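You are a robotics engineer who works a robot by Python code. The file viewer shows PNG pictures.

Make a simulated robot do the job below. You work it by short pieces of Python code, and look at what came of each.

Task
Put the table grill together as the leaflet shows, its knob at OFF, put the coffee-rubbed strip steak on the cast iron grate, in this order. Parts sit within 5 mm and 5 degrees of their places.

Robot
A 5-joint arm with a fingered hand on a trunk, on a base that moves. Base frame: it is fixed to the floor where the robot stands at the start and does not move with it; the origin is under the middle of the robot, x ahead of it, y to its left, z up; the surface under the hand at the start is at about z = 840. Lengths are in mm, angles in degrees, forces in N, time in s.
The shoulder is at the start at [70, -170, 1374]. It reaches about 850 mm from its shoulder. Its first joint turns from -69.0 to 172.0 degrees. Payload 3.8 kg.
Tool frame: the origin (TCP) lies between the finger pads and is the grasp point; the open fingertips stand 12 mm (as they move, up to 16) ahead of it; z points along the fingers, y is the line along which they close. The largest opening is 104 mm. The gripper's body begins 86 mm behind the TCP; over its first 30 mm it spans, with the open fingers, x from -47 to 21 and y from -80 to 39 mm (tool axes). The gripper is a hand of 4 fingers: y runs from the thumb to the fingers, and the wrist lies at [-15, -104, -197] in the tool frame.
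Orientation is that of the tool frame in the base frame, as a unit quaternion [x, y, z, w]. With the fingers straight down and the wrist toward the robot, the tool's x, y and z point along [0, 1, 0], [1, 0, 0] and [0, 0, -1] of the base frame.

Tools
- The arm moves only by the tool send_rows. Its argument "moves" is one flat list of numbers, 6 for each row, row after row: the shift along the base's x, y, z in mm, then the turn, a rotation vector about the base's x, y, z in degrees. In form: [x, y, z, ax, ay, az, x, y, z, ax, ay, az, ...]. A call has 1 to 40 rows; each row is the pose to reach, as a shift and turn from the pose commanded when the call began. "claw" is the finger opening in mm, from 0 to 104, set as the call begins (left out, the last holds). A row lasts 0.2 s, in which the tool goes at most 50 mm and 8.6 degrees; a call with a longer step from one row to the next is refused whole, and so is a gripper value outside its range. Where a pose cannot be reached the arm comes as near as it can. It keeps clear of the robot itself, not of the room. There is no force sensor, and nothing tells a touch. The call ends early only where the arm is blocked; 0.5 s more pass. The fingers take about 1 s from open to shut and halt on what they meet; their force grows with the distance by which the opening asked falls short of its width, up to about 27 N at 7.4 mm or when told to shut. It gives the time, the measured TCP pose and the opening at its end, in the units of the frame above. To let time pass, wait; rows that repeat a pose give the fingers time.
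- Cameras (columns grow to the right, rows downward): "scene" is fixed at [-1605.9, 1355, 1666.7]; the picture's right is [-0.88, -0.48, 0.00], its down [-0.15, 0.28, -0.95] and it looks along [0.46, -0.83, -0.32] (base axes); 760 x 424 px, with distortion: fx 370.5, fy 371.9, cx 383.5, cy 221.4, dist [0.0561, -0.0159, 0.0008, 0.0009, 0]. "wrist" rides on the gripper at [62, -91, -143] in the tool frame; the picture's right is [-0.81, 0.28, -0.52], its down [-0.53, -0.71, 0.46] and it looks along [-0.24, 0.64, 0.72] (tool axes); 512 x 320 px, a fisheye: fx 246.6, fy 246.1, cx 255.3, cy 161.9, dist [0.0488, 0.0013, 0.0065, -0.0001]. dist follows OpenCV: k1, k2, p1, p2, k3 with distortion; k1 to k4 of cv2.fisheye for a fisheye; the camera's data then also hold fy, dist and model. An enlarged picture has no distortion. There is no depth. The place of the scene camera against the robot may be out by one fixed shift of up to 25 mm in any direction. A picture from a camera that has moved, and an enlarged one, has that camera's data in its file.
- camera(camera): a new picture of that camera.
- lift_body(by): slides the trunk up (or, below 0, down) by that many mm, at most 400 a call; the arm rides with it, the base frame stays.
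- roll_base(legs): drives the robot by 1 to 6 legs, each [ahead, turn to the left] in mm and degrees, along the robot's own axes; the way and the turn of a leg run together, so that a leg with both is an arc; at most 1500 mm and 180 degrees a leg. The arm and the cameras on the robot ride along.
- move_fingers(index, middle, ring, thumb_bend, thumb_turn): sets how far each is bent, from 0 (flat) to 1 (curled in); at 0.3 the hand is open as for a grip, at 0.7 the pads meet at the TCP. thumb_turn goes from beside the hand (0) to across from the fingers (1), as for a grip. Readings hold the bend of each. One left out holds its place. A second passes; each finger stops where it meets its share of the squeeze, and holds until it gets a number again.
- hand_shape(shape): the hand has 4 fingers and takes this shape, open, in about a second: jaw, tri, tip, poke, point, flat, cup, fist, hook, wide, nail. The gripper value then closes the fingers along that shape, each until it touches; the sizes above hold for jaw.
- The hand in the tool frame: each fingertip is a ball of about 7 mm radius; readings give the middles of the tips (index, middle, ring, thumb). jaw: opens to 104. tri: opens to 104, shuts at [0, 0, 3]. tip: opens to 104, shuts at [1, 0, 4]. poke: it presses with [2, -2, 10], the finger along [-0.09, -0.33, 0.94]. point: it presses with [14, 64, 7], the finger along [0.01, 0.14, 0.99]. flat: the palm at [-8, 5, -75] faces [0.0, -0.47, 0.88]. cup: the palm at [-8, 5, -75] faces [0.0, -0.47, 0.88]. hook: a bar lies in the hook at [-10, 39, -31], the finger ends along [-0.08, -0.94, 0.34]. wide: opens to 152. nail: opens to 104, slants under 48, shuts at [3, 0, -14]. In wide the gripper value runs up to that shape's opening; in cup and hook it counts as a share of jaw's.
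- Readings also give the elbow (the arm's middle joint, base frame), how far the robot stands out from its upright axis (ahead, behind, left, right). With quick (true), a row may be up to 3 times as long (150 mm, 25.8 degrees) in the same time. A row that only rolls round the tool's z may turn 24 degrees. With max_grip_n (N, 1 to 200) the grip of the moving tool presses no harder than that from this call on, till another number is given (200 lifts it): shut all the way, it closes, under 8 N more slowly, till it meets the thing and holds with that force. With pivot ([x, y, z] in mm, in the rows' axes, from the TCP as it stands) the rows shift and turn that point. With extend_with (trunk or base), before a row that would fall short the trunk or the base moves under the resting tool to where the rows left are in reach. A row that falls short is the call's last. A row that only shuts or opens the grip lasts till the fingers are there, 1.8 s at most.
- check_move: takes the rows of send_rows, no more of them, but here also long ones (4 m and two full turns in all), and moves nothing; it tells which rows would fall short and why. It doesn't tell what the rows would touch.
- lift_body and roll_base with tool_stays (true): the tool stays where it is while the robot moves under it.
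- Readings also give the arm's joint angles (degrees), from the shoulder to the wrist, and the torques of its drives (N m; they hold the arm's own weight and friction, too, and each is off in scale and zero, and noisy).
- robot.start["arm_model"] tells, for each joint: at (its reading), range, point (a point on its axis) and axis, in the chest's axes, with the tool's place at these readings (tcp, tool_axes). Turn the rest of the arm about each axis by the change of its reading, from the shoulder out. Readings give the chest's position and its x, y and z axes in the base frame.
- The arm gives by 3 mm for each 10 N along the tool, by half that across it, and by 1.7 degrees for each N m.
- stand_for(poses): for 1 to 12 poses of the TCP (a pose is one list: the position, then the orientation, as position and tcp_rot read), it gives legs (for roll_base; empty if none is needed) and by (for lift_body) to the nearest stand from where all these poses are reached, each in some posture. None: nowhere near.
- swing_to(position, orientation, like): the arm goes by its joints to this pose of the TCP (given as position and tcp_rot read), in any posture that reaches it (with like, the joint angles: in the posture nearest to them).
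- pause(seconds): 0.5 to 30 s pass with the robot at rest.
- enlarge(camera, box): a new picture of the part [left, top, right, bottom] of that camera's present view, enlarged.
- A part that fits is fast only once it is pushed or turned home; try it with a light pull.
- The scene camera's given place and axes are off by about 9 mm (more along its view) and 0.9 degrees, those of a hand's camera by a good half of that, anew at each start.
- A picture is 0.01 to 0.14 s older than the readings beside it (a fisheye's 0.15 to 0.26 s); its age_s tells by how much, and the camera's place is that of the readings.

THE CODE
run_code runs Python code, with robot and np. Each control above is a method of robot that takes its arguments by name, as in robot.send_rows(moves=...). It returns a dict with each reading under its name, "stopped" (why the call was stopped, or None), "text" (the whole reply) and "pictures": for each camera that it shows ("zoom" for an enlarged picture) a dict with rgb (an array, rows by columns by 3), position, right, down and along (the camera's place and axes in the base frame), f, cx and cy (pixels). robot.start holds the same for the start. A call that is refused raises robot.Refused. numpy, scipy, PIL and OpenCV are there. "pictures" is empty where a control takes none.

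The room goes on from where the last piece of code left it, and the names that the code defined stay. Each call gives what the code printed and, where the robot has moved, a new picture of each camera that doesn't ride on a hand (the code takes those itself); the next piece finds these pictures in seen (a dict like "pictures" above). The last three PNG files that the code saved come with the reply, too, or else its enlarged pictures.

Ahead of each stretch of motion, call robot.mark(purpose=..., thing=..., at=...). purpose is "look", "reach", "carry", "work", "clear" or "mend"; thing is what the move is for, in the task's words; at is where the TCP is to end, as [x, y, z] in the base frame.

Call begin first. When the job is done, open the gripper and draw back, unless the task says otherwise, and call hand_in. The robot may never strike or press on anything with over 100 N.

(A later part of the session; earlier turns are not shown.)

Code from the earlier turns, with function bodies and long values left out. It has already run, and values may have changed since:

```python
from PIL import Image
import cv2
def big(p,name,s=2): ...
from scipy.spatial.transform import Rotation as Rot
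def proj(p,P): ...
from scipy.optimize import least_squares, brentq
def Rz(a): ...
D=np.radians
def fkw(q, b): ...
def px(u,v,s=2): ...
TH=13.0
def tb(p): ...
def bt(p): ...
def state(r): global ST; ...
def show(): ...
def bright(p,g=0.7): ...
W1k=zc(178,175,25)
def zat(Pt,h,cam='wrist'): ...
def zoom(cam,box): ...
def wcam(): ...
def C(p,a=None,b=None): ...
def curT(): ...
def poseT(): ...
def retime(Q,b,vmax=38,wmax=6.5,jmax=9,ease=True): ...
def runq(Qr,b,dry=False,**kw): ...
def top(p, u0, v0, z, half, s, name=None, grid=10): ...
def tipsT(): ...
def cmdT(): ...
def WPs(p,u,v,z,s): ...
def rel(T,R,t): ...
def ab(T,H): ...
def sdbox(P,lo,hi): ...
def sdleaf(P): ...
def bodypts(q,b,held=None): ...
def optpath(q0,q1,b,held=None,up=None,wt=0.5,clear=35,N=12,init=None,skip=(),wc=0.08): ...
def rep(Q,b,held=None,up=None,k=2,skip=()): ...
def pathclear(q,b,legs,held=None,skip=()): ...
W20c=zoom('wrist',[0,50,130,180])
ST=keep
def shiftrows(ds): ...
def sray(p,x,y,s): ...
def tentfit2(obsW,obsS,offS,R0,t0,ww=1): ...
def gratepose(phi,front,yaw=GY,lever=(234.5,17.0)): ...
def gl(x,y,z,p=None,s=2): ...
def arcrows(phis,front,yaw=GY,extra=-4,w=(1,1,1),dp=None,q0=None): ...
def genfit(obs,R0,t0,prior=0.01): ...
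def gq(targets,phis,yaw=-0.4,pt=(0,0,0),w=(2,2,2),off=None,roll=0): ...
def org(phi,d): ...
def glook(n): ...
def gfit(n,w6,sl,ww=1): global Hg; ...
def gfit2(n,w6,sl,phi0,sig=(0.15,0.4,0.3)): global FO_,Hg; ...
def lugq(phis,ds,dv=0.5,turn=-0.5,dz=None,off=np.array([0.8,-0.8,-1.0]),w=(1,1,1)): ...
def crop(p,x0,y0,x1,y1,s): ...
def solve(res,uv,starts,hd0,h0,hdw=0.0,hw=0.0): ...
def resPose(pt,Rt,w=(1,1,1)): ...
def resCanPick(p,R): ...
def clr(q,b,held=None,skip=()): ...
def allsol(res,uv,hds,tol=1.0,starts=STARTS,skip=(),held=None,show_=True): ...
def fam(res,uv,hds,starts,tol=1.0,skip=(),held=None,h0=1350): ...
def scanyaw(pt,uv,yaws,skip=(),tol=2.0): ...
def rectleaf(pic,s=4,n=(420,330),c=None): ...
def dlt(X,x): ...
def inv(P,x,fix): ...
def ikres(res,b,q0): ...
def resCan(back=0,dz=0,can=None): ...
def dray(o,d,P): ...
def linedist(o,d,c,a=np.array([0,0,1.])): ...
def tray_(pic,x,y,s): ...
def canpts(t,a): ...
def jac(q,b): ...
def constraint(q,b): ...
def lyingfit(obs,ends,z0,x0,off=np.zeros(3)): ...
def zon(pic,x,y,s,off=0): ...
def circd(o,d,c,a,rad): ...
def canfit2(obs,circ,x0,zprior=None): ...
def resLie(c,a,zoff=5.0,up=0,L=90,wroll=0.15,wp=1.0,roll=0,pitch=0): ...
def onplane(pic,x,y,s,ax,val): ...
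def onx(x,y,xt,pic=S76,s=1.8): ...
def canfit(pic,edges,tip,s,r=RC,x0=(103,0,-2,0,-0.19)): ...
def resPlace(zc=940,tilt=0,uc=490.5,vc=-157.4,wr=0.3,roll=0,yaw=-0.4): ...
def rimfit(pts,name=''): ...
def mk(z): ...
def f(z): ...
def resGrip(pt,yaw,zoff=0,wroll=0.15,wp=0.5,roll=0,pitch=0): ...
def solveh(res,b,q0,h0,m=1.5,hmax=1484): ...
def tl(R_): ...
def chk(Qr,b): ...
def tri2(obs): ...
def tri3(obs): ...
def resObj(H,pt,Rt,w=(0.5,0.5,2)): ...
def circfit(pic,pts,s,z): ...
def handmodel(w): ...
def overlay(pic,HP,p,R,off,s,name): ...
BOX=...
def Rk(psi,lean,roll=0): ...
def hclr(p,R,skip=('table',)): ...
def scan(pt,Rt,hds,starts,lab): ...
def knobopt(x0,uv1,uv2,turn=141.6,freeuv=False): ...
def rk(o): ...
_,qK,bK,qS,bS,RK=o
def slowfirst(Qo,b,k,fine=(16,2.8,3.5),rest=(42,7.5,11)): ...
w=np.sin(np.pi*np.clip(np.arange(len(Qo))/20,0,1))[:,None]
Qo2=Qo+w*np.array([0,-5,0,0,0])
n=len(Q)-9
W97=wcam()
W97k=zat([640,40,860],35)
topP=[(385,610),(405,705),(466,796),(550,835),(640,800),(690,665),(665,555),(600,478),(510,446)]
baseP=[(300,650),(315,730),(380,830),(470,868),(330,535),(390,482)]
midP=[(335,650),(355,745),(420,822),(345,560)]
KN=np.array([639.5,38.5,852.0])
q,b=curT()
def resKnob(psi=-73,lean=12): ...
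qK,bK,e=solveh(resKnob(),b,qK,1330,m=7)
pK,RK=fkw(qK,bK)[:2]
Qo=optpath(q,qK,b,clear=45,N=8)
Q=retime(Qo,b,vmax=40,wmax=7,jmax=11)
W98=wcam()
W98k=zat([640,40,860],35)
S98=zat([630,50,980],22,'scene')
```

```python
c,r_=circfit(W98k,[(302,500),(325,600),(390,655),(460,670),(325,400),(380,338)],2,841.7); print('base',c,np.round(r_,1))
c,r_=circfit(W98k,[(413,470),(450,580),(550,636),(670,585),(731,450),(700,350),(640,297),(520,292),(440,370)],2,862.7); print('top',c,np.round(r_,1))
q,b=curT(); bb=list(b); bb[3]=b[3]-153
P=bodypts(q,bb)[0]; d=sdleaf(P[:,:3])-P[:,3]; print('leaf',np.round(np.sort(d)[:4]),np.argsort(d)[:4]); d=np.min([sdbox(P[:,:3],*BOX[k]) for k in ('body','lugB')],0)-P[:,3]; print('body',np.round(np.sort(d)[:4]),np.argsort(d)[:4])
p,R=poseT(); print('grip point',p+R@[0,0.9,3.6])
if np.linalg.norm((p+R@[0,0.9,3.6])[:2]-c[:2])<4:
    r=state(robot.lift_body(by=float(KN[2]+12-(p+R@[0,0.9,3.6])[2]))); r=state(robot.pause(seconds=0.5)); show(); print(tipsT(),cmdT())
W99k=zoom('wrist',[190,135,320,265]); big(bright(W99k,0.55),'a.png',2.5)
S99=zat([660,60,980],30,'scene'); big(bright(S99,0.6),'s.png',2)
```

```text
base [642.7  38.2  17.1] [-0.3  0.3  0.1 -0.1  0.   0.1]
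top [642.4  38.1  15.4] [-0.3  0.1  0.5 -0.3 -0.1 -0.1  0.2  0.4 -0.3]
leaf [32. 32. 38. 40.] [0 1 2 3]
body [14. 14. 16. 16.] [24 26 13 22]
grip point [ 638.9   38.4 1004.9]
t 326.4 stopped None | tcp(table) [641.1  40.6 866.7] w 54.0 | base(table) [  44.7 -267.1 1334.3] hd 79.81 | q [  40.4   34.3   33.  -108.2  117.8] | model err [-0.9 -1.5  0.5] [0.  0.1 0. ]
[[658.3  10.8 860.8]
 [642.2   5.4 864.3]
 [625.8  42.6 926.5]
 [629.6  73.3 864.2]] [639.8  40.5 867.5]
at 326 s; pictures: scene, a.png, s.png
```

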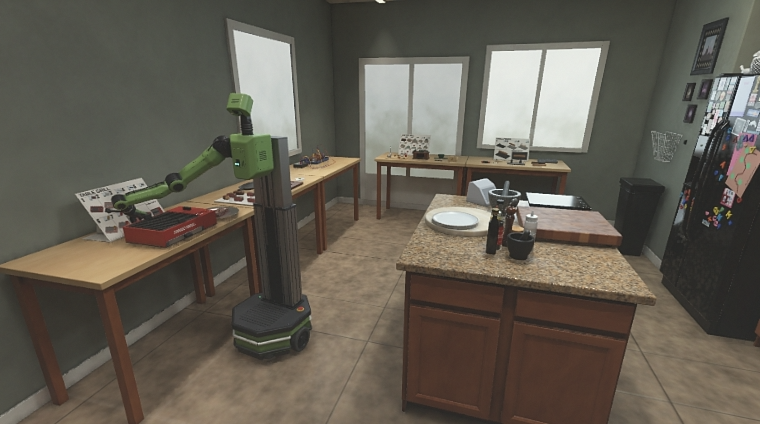

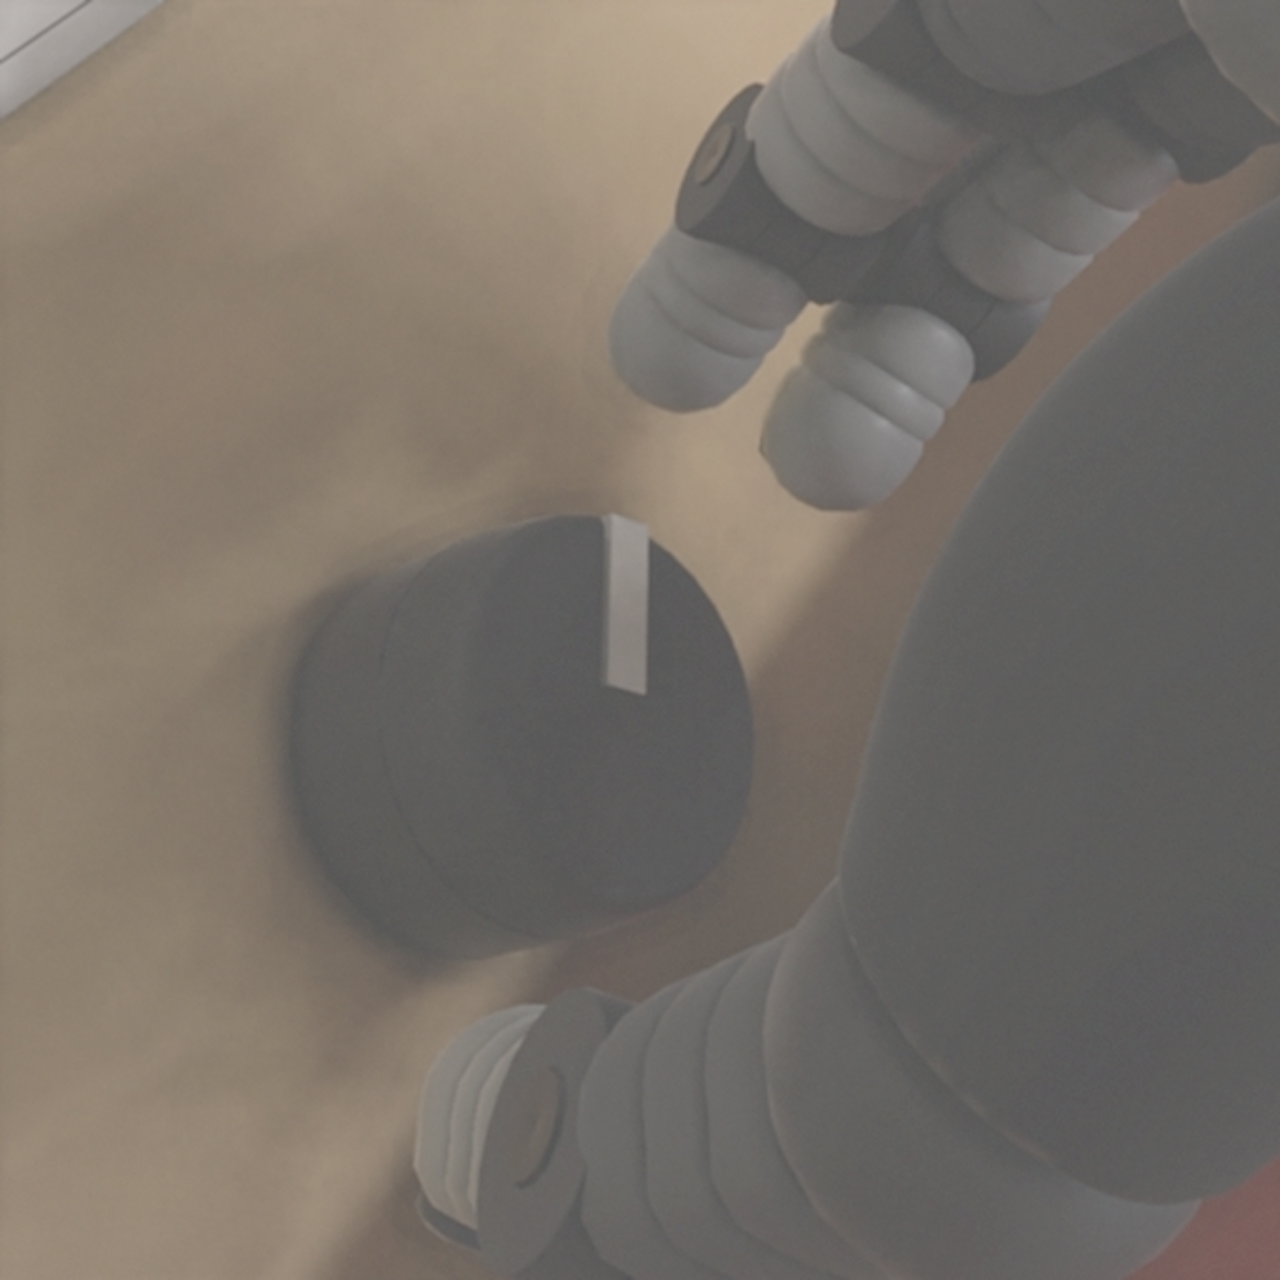

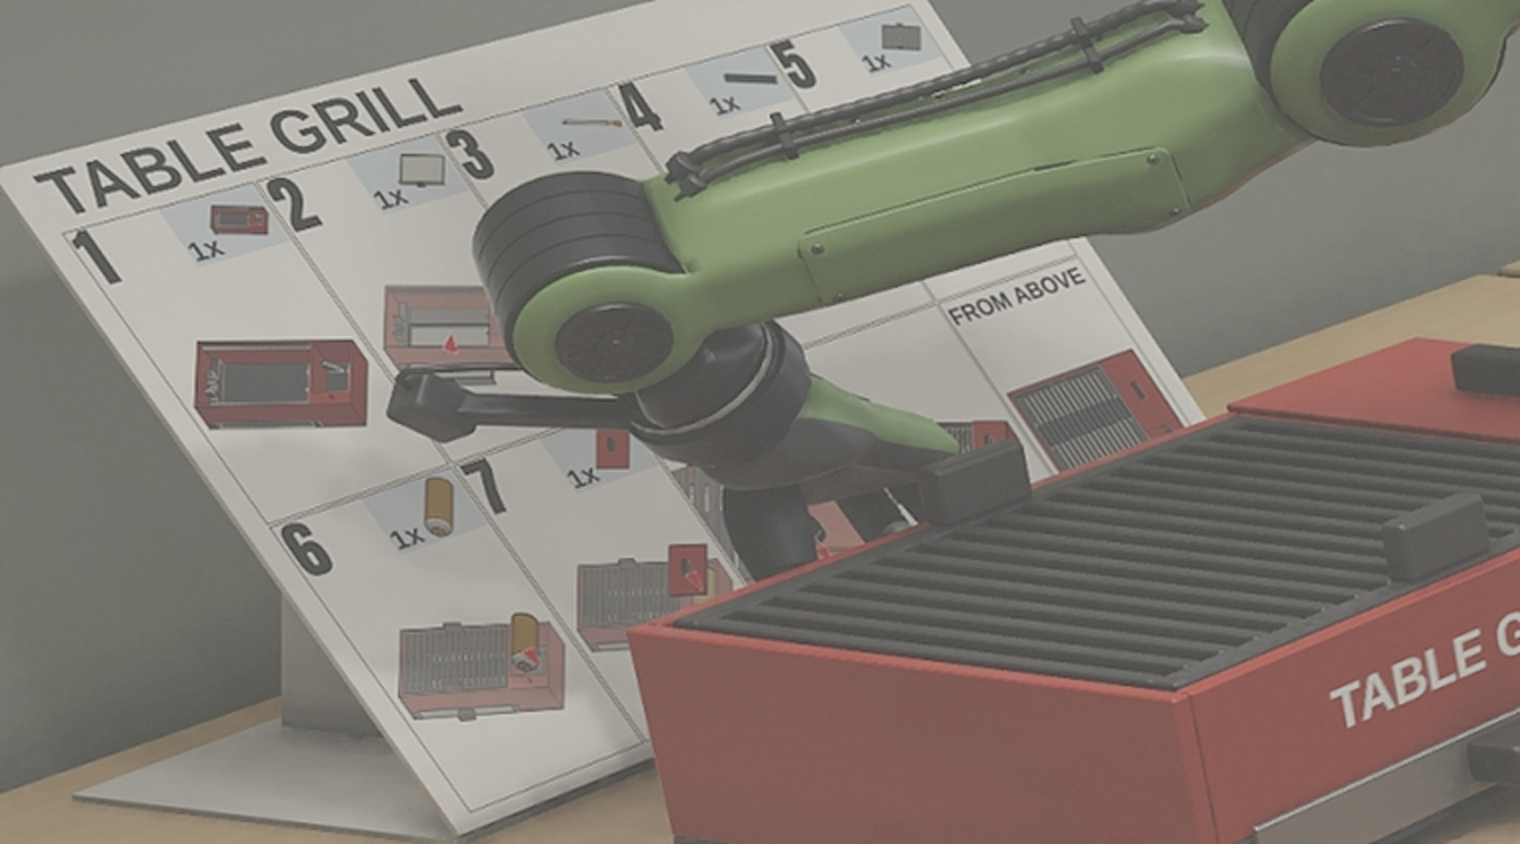

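```python
import inspect
show()
print(curT()); print(poseT()); print(tipsT())
pts=[(470,690),(570,517),(650,540),(720,620),(753,750),(720,860),(650,908)]
print(circfit(W99k,pts,2.5,863))
big(W99k,'a.png',2.5)
```

```text
t 326.4 stopped None | tcp(table) [641.1  40.6 866.7] w 54.0 | base(table) [  44.7 -267.1 1334.3] hd 79.81 | q [  40.4   34.3   33.  -108.2  117.8] | model err [-0.9 -1.5  0.5] [0.  0.1 0. ]
(array([  40.4,   34.3,   33. , -108.2,  117.8]), array([  44.7, -267.1,   79.8, 1334.3]))
(array([641.1,  40.6, 866.7]), array([[ 0.9,  0.3, -0.2],
       [ 0.3, -1. , -0.1],
       [-0.2, -0. , -1. ]]))
[[658.3  10.8 860.8]
 [642.2   5.4 864.3]
 [625.8  42.6 926.5]
 [629.6  73.3 864.2]]
(array([641.9,  41.3,  15.1]), array([-0.4,  0.4,  0.1, -0.2, -0.2, -0. ,  0.4]))
at 326 s; pictures: a.png
```

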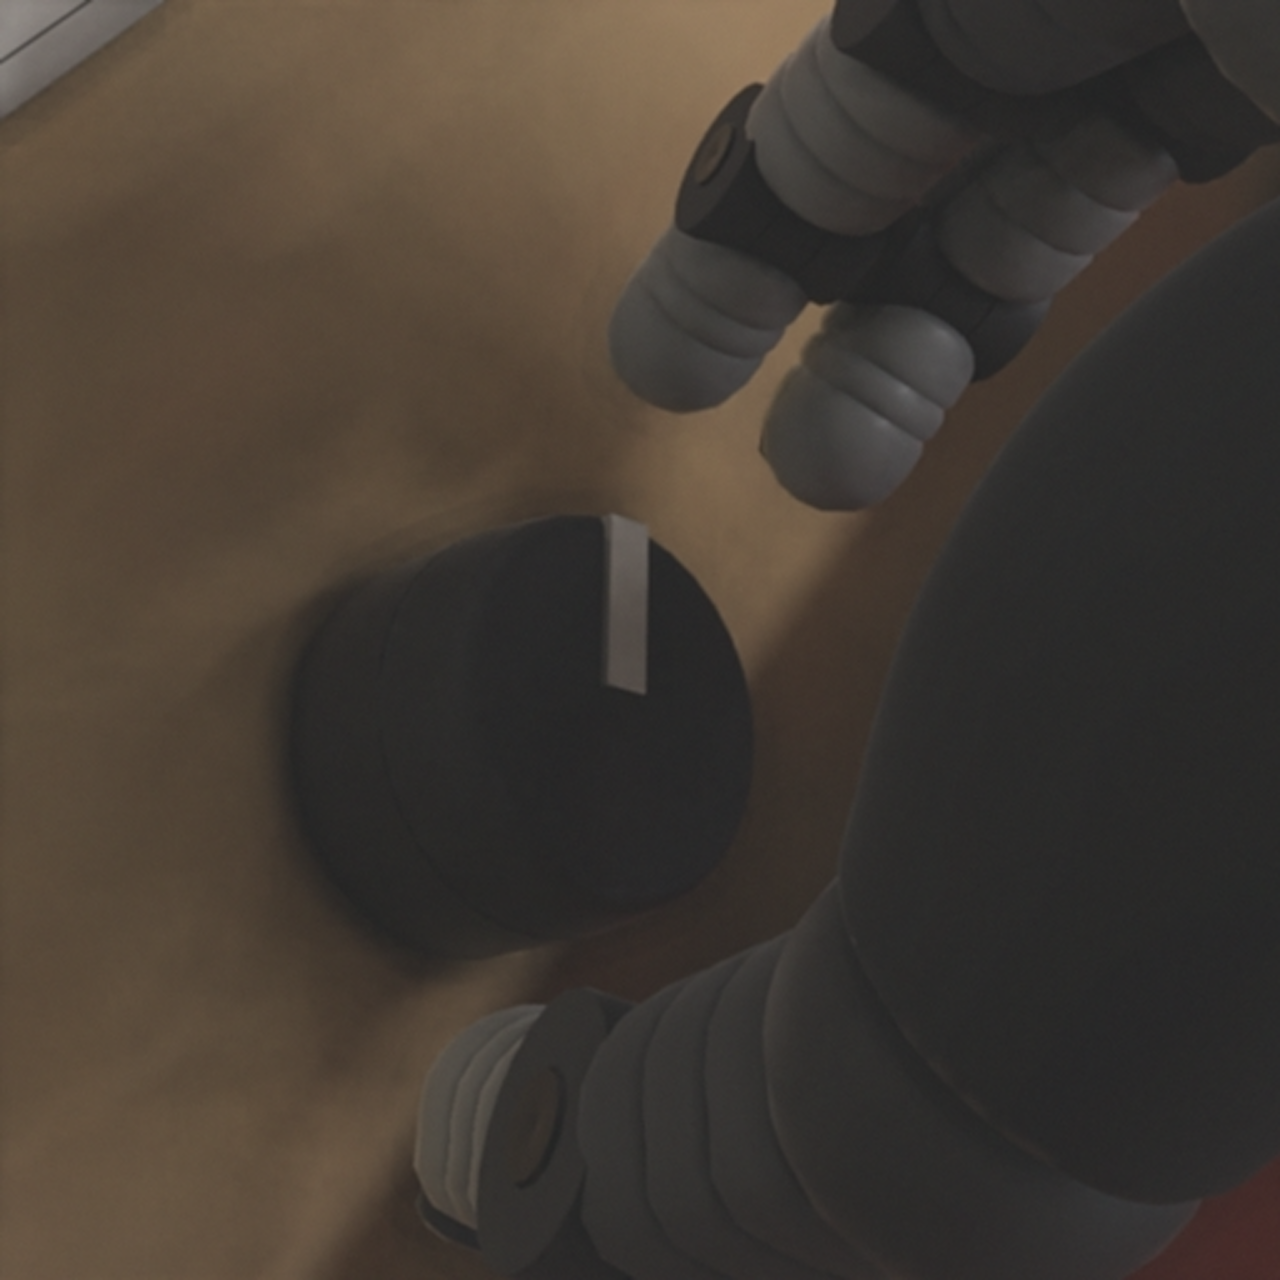

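```python
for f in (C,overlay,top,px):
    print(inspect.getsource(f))
print(circfit(W99k,[(290,730),(320,850),(450,958),(340,600),(298,660),(370,915)],2.5,841.7))
for z in (861,863,865): print(z,circfit(W99k,pts,2.5,z)[0], WPs(W99k,626,689,z,2.5), WPs(W99k,629,519,z,2.5))
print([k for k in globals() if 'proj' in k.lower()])
print(W99k.keys(), W99k['tool'])
```

```text
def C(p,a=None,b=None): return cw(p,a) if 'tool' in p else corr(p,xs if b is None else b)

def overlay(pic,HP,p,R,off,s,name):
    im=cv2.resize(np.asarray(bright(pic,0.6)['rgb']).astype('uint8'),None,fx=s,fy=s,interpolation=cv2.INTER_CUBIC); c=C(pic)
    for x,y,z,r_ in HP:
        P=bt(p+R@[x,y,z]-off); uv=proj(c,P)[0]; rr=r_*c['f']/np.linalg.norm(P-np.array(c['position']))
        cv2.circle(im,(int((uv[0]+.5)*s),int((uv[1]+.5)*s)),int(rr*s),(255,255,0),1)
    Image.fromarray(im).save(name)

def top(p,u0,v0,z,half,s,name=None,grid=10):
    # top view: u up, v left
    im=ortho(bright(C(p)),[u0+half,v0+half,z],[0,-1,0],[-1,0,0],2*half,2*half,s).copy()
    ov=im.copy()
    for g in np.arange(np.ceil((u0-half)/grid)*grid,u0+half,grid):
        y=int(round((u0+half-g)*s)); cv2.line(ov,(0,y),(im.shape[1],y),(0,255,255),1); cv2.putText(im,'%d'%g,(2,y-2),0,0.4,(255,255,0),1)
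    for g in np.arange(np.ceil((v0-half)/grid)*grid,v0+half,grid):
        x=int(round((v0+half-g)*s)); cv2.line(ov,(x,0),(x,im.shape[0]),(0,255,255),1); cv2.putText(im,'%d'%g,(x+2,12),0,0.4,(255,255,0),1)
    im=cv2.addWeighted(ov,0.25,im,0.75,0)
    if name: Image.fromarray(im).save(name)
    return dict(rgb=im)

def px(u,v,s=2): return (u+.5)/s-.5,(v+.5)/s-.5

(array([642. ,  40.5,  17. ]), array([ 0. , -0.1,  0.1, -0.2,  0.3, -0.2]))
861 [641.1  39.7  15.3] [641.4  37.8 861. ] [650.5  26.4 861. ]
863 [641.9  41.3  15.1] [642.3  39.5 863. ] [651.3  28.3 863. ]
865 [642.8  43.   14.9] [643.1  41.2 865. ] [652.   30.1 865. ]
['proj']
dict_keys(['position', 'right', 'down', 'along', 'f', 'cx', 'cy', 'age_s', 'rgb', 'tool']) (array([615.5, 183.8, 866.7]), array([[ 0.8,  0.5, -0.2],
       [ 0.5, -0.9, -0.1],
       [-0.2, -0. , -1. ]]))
at 326 s; pictures: none, as the robot has not moved
```

```python
c=C(W99k)
im=cv2.resize(np.asarray(bright(W99k,0.6)['rgb']).astype('uint8'),None,fx=2.5,fy=2.5,interpolation=cv2.INTER_CUBIC)
for P in tipsT():
    Pb=bt(P); uv=proj(c,Pb)[0]; rr=7*c['f']/np.linalg.norm(Pb-np.array(c['position']))
    cv2.circle(im,(int((uv[0]+.5)*2.5),int((uv[1]+.5)*2.5)),int(rr*2.5),(255,255,0),1)
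Image.fromarray(im).save('a.png')
mv=shiftrows([[0.7,0.6,-6],[1.3,1.2,-11.5]])
print(robot.check_move(moves=mv)['text'][:600])
```

```text
would fall short: row 2 (row 2: the arm is stretched; short by 6.0 mm and 0.0 degrees; no clear posture reaches the last pose from here; it does with the tool turned by [8.0, -13.0, 0.0] degrees about the base axes; with extend_with the robot looks for a place from which the rows are in reach)
fingertips at the last pose, as now bent (base frame): [[639.0, 159.0, 850.0], [624.0, 151.0, 854.0], [600.0, 183.0, 916.0], [597.0, 215.0, 853.0]]
at 326 s; pictures: scene, a.png
```

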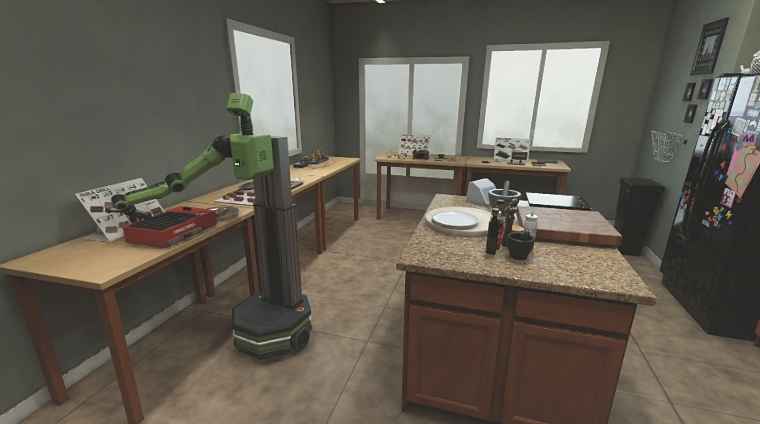

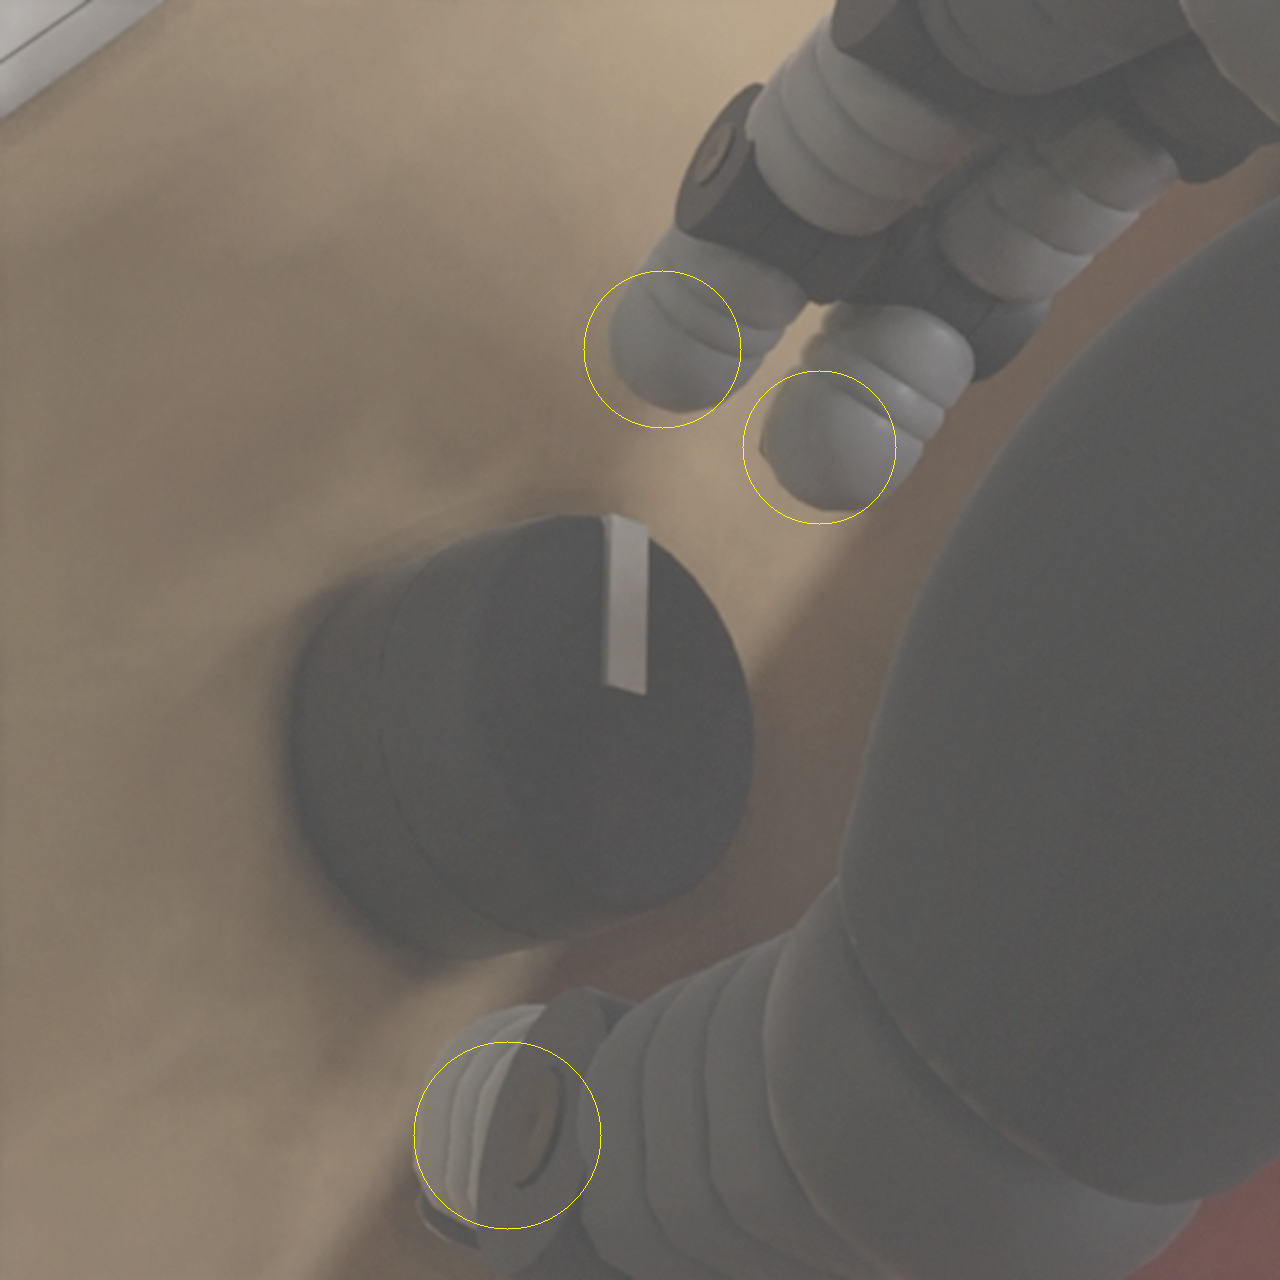

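```python
robot.mark(purpose='reach',thing='knob',at=bt([641,40.6,857]).tolist())
state(robot.lift_body(by=-9.5)); show(); print(tipsT())
```

```text
t 327.3 stopped None | tcp(table) [640.7  39.6 858.6] w 54.0 | base(table) [  43.9 -266.7 1325.7] hd 79.81 | q [  40.5   34.4   32.8 -108.1  117.8] | model err [-0.5 -0.5  0.4] [-0.1  0.  -0. ]
[[657.9   9.7 852.7]
 [641.8   4.4 856.2]
 [625.5  41.5 918.4]
 [629.3  72.3 856.2]]
at 327 s; pictures: scene
```

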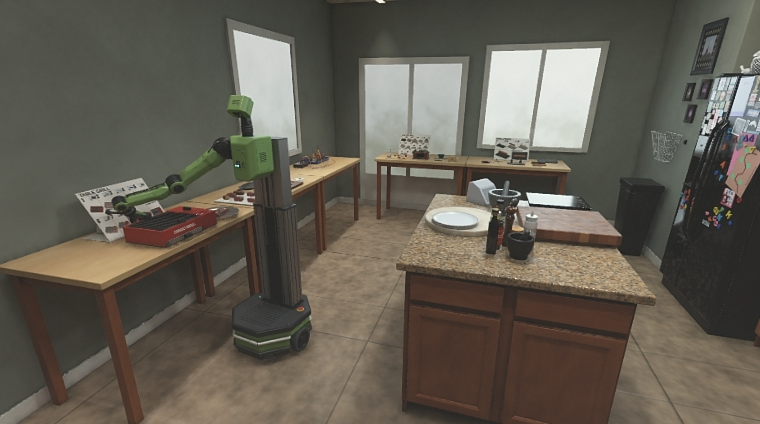

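```python
W100=wcam(); W100k=zat([642,40,852],45,'wrist') 
big(bright(W100k,0.7),'a.png',2.5)
```

```text
at 327 s; pictures: a.png
```

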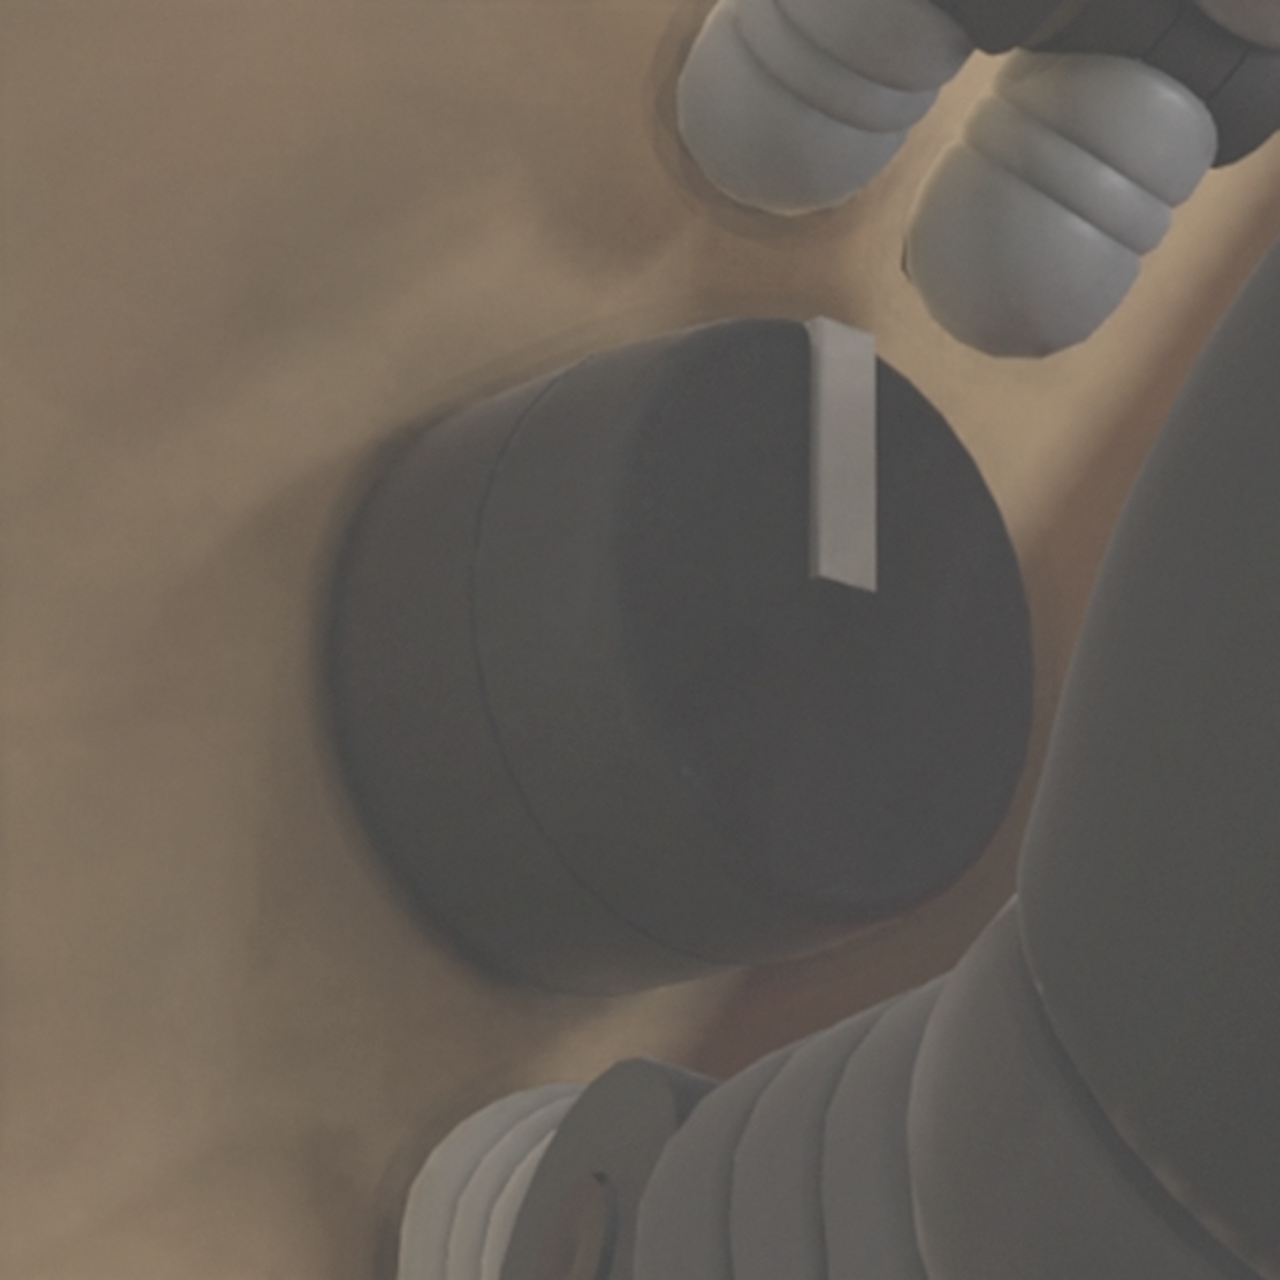

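```python
base_=[(328,640),(340,545),(372,485),(345,770),(390,865),(450,940),(520,985),(590,996)]
mid_=[(550,383),(500,455),(476,560),(482,690),(520,790),(590,890),(660,945),(720,964)]
top_=[(625,560),(640,430),(690,345),(760,319),(920,390),(985,480),(1025,590),(1032,700),(1010,810),(960,880),(890,914),(650,720)]
def circ_on(pic,pts,s,c,z): return np.array([np.linalg.norm(WPs(pic,x,y,z,s)[:2]-c) for x,y in pts])
def f(x):
    c=x[:2]; return np.r_[circ_on(W100k,base_,2.5,c,841.7)-x[2],circ_on(W100k,mid_,2.5,c,x[3])-x[4],circ_on(W100k,top_,2.5,c,x[5])-x[6]]
S=least_squares(f,[642,40,17,852,16.5,862,15.3]); print(S.x,S.fun)
zt=S.x[5]+0.6
P=[WPs(W100k,x,y,zt,2.5) for x,y in [(820,575),(876,591),(875,337),(820,317)]]; print(np.array(P))
d=(P[2]+P[3])-(P[0]+P[1]); print(np.degrees(np.arctan2(d[1],d[0])))
p,R=poseT(); print(R.T@(np.r_[S.x[:2],841.7]-p), R.T@(np.r_[S.x[:2],S.x[5]]-p), R.T@(np.r_[S.x[:2],855]-p))
print([R.T@(t-p) for t in tipsT()])
```

```text
[641.3  39.5  16.9 854.7  17.1 863.5  15.2] [-0.1  0.2  0.1 -0.  -0.2  0.   0.1 -0.1  0.   0.  -0.1  0.1 -0.  -0.   0.1 -0.  -0.8 -0.2  0.5  0.4 -0.1 -0.2 -0.2 -0.3  0.1  0.3  0.5 -0.1]
[[643.4  39.7 864.1]
 [640.3  37.1 864.1]
 [649.2  25.8 864.1]
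 [652.4  28.4 864.1]]
-51.59732298066233
[ 3.8  0.4 16.5] [-0.4  0.2 -5. ] [1.2 0.3 3.4]
[array([ 8.3, 33.7,  4.2]), array([-9. , 33.9,  4. ]), array([-25.1,  -6.8, -56. ]), array([ -0.5, -34.6,   2.8])]
at 327 s; pictures: none, as the robot has not moved
```

```python
state(robot.send_rows(moves=[0,0,0,0,0,0],claw=0,max_grip_n=12)); show()
p,R=poseT(); print([R.T@(t-p) for t in tipsT()])
print(ST['text'][:900])
W101=wcam(); W101k=zat([642,40,852],50,'wrist'); big(bright(W101k,0.7),'a.png',2.5)
```

```text
t 328.8 stopped None | tcp(table) [640.1  40.6 857.9] w 28.0 | base(table) [  44.3 -266.5 1325.7] hd 79.81 | q [  40.5   34.3   32.7 -108.1  117.8] | model err [-0.5 -1.3  0.3] [-0.1  0.  -0. ]
[array([ 8.7, 20.3,  4. ]), array([-9.4, 19.2,  4. ]), array([-24.8,  -6.8, -57.2]), array([  0.1, -22.8,   3. ])]
time_s: 328.8
position: [614.6, 183.6, 857.9]
tcp_rot: [0.96, 0.263, -0.094, 0.022]
width: 28.0
shape: tri
bend: [0.59, 0.61, 0.96, 0.58, 1.0]
fingertips: [[8.7, 20.3, 4.0], [-9.4, 19.2, 4.0], [-24.8, -6.8, -57.2], [0.1, -22.8, 3.0]]
joint angles: [40.5, 34.3, 0.0, 32.7, 0.0, -108.1, 117.8]
joint torques: [14.31, 6.66, -0.87, 4.02, 0.04, -0.33, 0.14]
elbow: [448.5, 41.0, 1133.0]
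joints allow a turn about the tool's z of: [0.0, 0.0]
trunk travel left (down, up): [-777.0, 163.0]
robot x, y, heading: [102.5, -251.4, 92.6]
stands out: [570.0, 272.0, 309.0, 585.0]
chest position: [103.1, -249.7, 1325.7]
chest axes: [[-0.049, 0.9988, -0.0001], [-0.9988, -0.049, 0.0003], [0.0003, 0.0001, 1.0]]
at 329 s; pictures: scene, a.png
```

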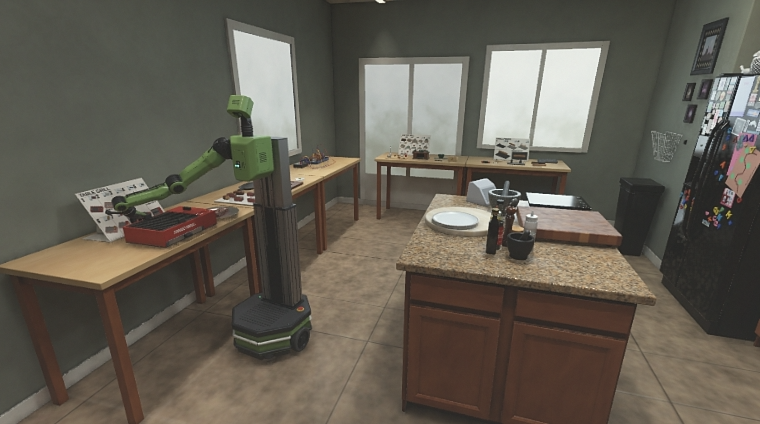

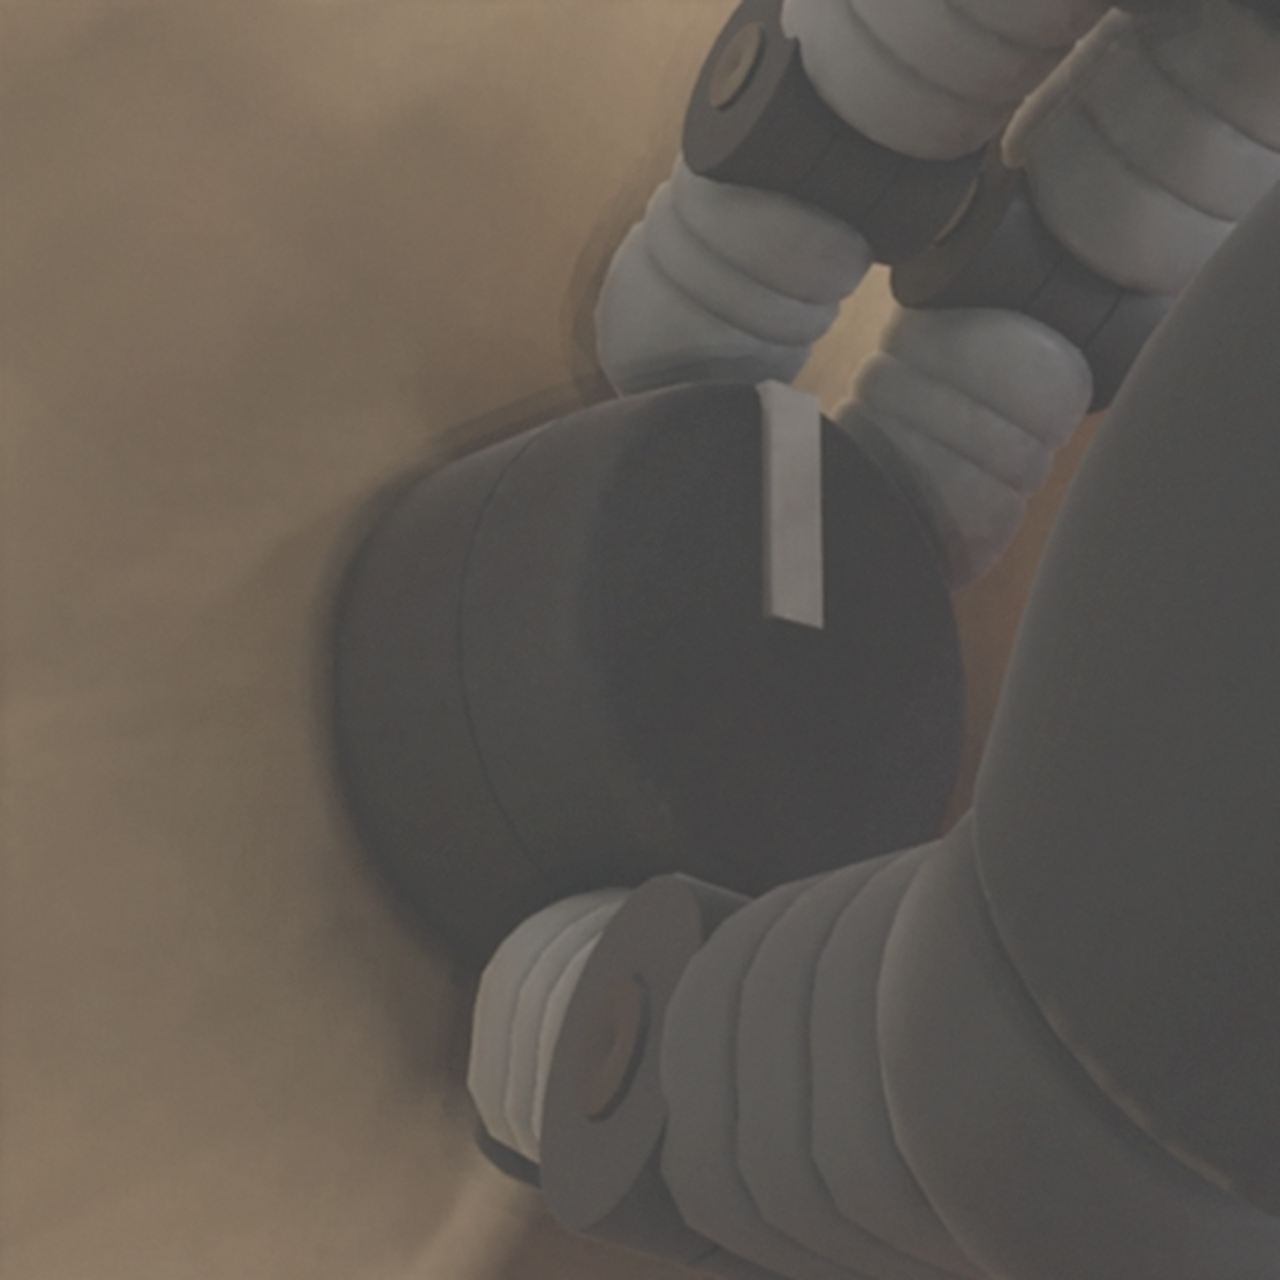

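```python
def toolT(pic): return tb(pic['tool'][0]), Rz(-D(TH))@pic['tool'][1]
def rays_tool(pic,pts,s):
    p,R=toolT(pic); out=[]
    for x,y in pts:
        o,d=sray(pic,x,y,s)[:2]; out.append((R.T@(o-p),R.T@d))
    return out
KPT=[(1.2,2.02,22.4),(1.2,-2.02,22.4),(15.6,-2.02,22.4),(15.6,2.02,22.4)]
def knobfit(pic,s,base_,mid_,top_,ptr,H0,pr=0.02):
    G=[(rays_tool(pic,base_,s),0,16.9),(rays_tool(pic,mid_,s),13.0,17.1),(rays_tool(pic,top_,s),21.8,15.2)]; PR=rays_tool(pic,ptr,s)
    def f(x):
        R=H0[0]@Rot.from_rotvec(x[:3]).as_matrix(); t=H0[1]+x[3:]; r=[]
        for rs,z,rad in G:
            for o,d in rs:
                o_=R.T@(o-t); d_=R.T@d; P=o_+d_*(z-o_[2])/d_[2]; r.append(np.hypot(P[0],P[1])-rad)
        for (o,d),K in zip(PR,KPT):
            o_=R.T@(o-t); d_=R.T@d; P=o_+d_*(K[2]-o_[2])/d_[2]; r+=list((P-K)[:2]*1.5)
        return np.r_[r,x[:3]*57*pr,x[3:]*pr]
    S=least_squares(f,np.zeros(6)); H=(H0[0]@Rot.from_rotvec(S.x[:3]).as_matrix(),H0[1]+S.x[3:])
    Ro,to=ab(toolT(pic),H)
    print('rms %.2f'%np.sqrt(np.mean(S.fun[:-6]**2)),'d rot',np.degrees(S.x[:3]),'d t',S.x[3:],'| world',to,Rot.from_matrix(Ro).as_euler('ZYX',degrees=True)); return H
HK0=rel(toolT(W100k),Rz(D(-51.6)),np.array([641.3,39.5,841.7]))
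H_=knobfit(W100k,2.5,base_,mid_,top_,[(820,575),(876,591),(875,337),(820,317)],HK0)
HK=knobfit(W101k,2.5,[(330,680),(343,580),(378,508),(350,800),(395,890),(450,950)],[(528,437),(483,510),(461,620),(470,740),(500,815),(540,870)],[(583,600),(605,470),(660,402),(725,383),(870,450),(925,520),(958,610),(965,720),(950,815)],[(772,613),(823,627),(820,396),(770,380)],HK0)
print(HK)
q,b=curT()
SPB=np.array([363,-163.8,940.4]); RK=Rz(D(89.6))
for o in solve(resObj(HK,SPB,RK,(2,2,2)),b[:2],[qS],59,1443): print(np.round(o[0],2),o[1],np.array(o[2]),tl(o[4]),clr(o[1],o[2],skip=('spindle',)))
```

```text
rms 0.21 d rot [ 1.1 -0.1 -0.4] d t [ 0.6 -0.5 -0.7] | world [641.8  40.2 842.3] [-52.   -0.1   1.1]
rms 0.23 d rot [ 0.1 -0.4  0.1] d t [ 1.1 -1.3  0.5] | world [641.2  42.1 840.4] [-51.6  -0.3   0. ]
(array([[ 0.3,  0.9, -0.2],
       [ 0.9, -0.4, -0. ],
       [-0.1, -0.2, -1. ]]), array([ 4.8, -1. , 16.9]))
0.0 [-42.6  16.1 133.9 -54.1   1. ] [  44.3 -266.5   58.7 1443.9] roll -0.7 pitch -11.2 (np.float64(-0.8253215254092083), np.float64(59.70498582638517))
at 329 s; pictures: none, as the robot has not moved
```

```python
q,b=curT()
sol=solve(resObj(HK,SPB,RK,(2,2,2)),b[:2],[qS],59,1443)[0]; qS=sol[1]; bS=sol[2]
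heldK=np.array([np.r_[HK[1]+HK[0]@[0,0,z],17] for z in (12,)]+[np.r_[HK[1]+HK[0]@[12*np.cos(a),12*np.sin(a),5],5] for a in np.arange(6)*np.pi/3])
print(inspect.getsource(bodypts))
bU=[b[0],b[1],b[2],1484]
upK=HK[0][:,2]
QoK=optpath(q,qS,bU,heldK,upK,wt=0.15,clear=30,N=12)
rep(QoK,bU,heldK,upK,k=3)
QK=retime(QoK,bU,42,7.5,11); print(len(QK))
pathclear(qS,bU,[[0,bS[2]-b[2]]],heldK)
```

```text
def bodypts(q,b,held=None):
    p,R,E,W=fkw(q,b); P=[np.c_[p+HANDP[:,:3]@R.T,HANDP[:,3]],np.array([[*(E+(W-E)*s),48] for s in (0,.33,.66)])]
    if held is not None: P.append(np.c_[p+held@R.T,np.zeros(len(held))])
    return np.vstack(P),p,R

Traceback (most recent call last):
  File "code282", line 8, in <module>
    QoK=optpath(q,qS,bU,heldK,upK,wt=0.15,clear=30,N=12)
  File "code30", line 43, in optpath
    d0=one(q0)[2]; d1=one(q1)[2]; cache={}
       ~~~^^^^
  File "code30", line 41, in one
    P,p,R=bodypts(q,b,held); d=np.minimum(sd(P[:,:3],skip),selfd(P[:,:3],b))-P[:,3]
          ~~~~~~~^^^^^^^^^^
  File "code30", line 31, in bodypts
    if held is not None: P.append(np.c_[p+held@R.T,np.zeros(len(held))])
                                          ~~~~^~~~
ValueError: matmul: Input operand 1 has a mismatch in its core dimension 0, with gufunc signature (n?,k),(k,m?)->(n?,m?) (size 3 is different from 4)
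at 329 s; pictures: none, as the robot has not moved
```

```python
heldK=np.array([HK[1]+HK[0]@[17*np.cos(a),17*np.sin(a),0] for a in np.arange(8)*np.pi/4])
QoK=optpath(q,qS,bU,heldK,upK,wt=0.15,clear=30,N=12)
rep(QoK,bU,heldK,upK,k=3)
QK=retime(QoK,bU,42,7.5,11); print(len(QK))
pathclear(qS,bU,[[0,bS[2]-b[2]]],heldK)
```

```text
[40, 34, 33, -108, 118] [639, 40, 1016] clr 47(39) self 231 tilt 0
[35, 33, 42, -102, 107] [644, 64, 1003] clr 41(39) self 220 tilt 5
[29, 33, 52, -96, 97] [641, 87, 995] clr 41(39) self 209 tilt 9
[23, 32, 62, -90, 86] [631, 105, 992] clr 35(39) self 200 tilt 11
[17, 32, 72, -85, 76] [614, 119, 992] clr 29(39) self 192 tilt 11
[11, 31, 81, -79, 66] [587, 127, 994] clr 29(40) self 187 tilt 11
[5, 31, 90, -74, 56] [554, 126, 995] clr 31(40) self 184 tilt 10
[-2, 29, 99, -70, 46] [514, 119, 998] clr 34(39) self 179 tilt 9
[-9, 28, 108, -66, 37] [471, 103, 1002] clr 38(39) self 163 tilt 8
[-17, 26, 117, -62, 28] [426, 80, 1007] clr 43(38) self 139 tilt 7
[-25, 24, 124, -59, 19] [382, 47, 1010] clr 29(37) self 113 tilt 6
[-33, 20, 130, -56, 10] [342, 3, 1008] clr 28(41) self 86 tilt 4
[-43, 16, 134, -54, 1] [306, -55, 998] clr 41(40) self 59 tilt 0
25
leg clear 48 arm clear 26 at step 10 end [  44.3 -266.5   58.7] base u range 44 44
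at 329 s; pictures: none, as the robot has not moved
```

```python
robot.mark(purpose='carry',thing='knob',at=bt(fkw(qS,bS)[0]).tolist())
state(robot.lift_body(by=float(1484-curT()[1][3]))); show()
p,R=poseT(); print([R.T@(t-p) for t in tipsT()])
W102=wcam(); W102k=zat(ab(poseT(),HK)[1]+[0,0,10],50,'wrist'); big(bright(W102k,0.7),'a.png',2.5)
```

```text
t 331.1 stopped None | tcp(table) [ 640.1   40.5 1014.6] w 27.7 | base(table) [  45.1 -266.  1481.2] hd 79.81 | q [  40.4   34.3   33.4 -108.7  117.8] | model err [-0.6  0.5  1.4] [-0.1 -0.  -0.1]
[array([ 8.7, 20.3,  4. ]), array([-9.1, 19.2,  3.5]), array([-24.9,  -3.8, -66.5]), array([  0.1, -22.8,   3. ])]
at 331 s; pictures: scene, a.png
```

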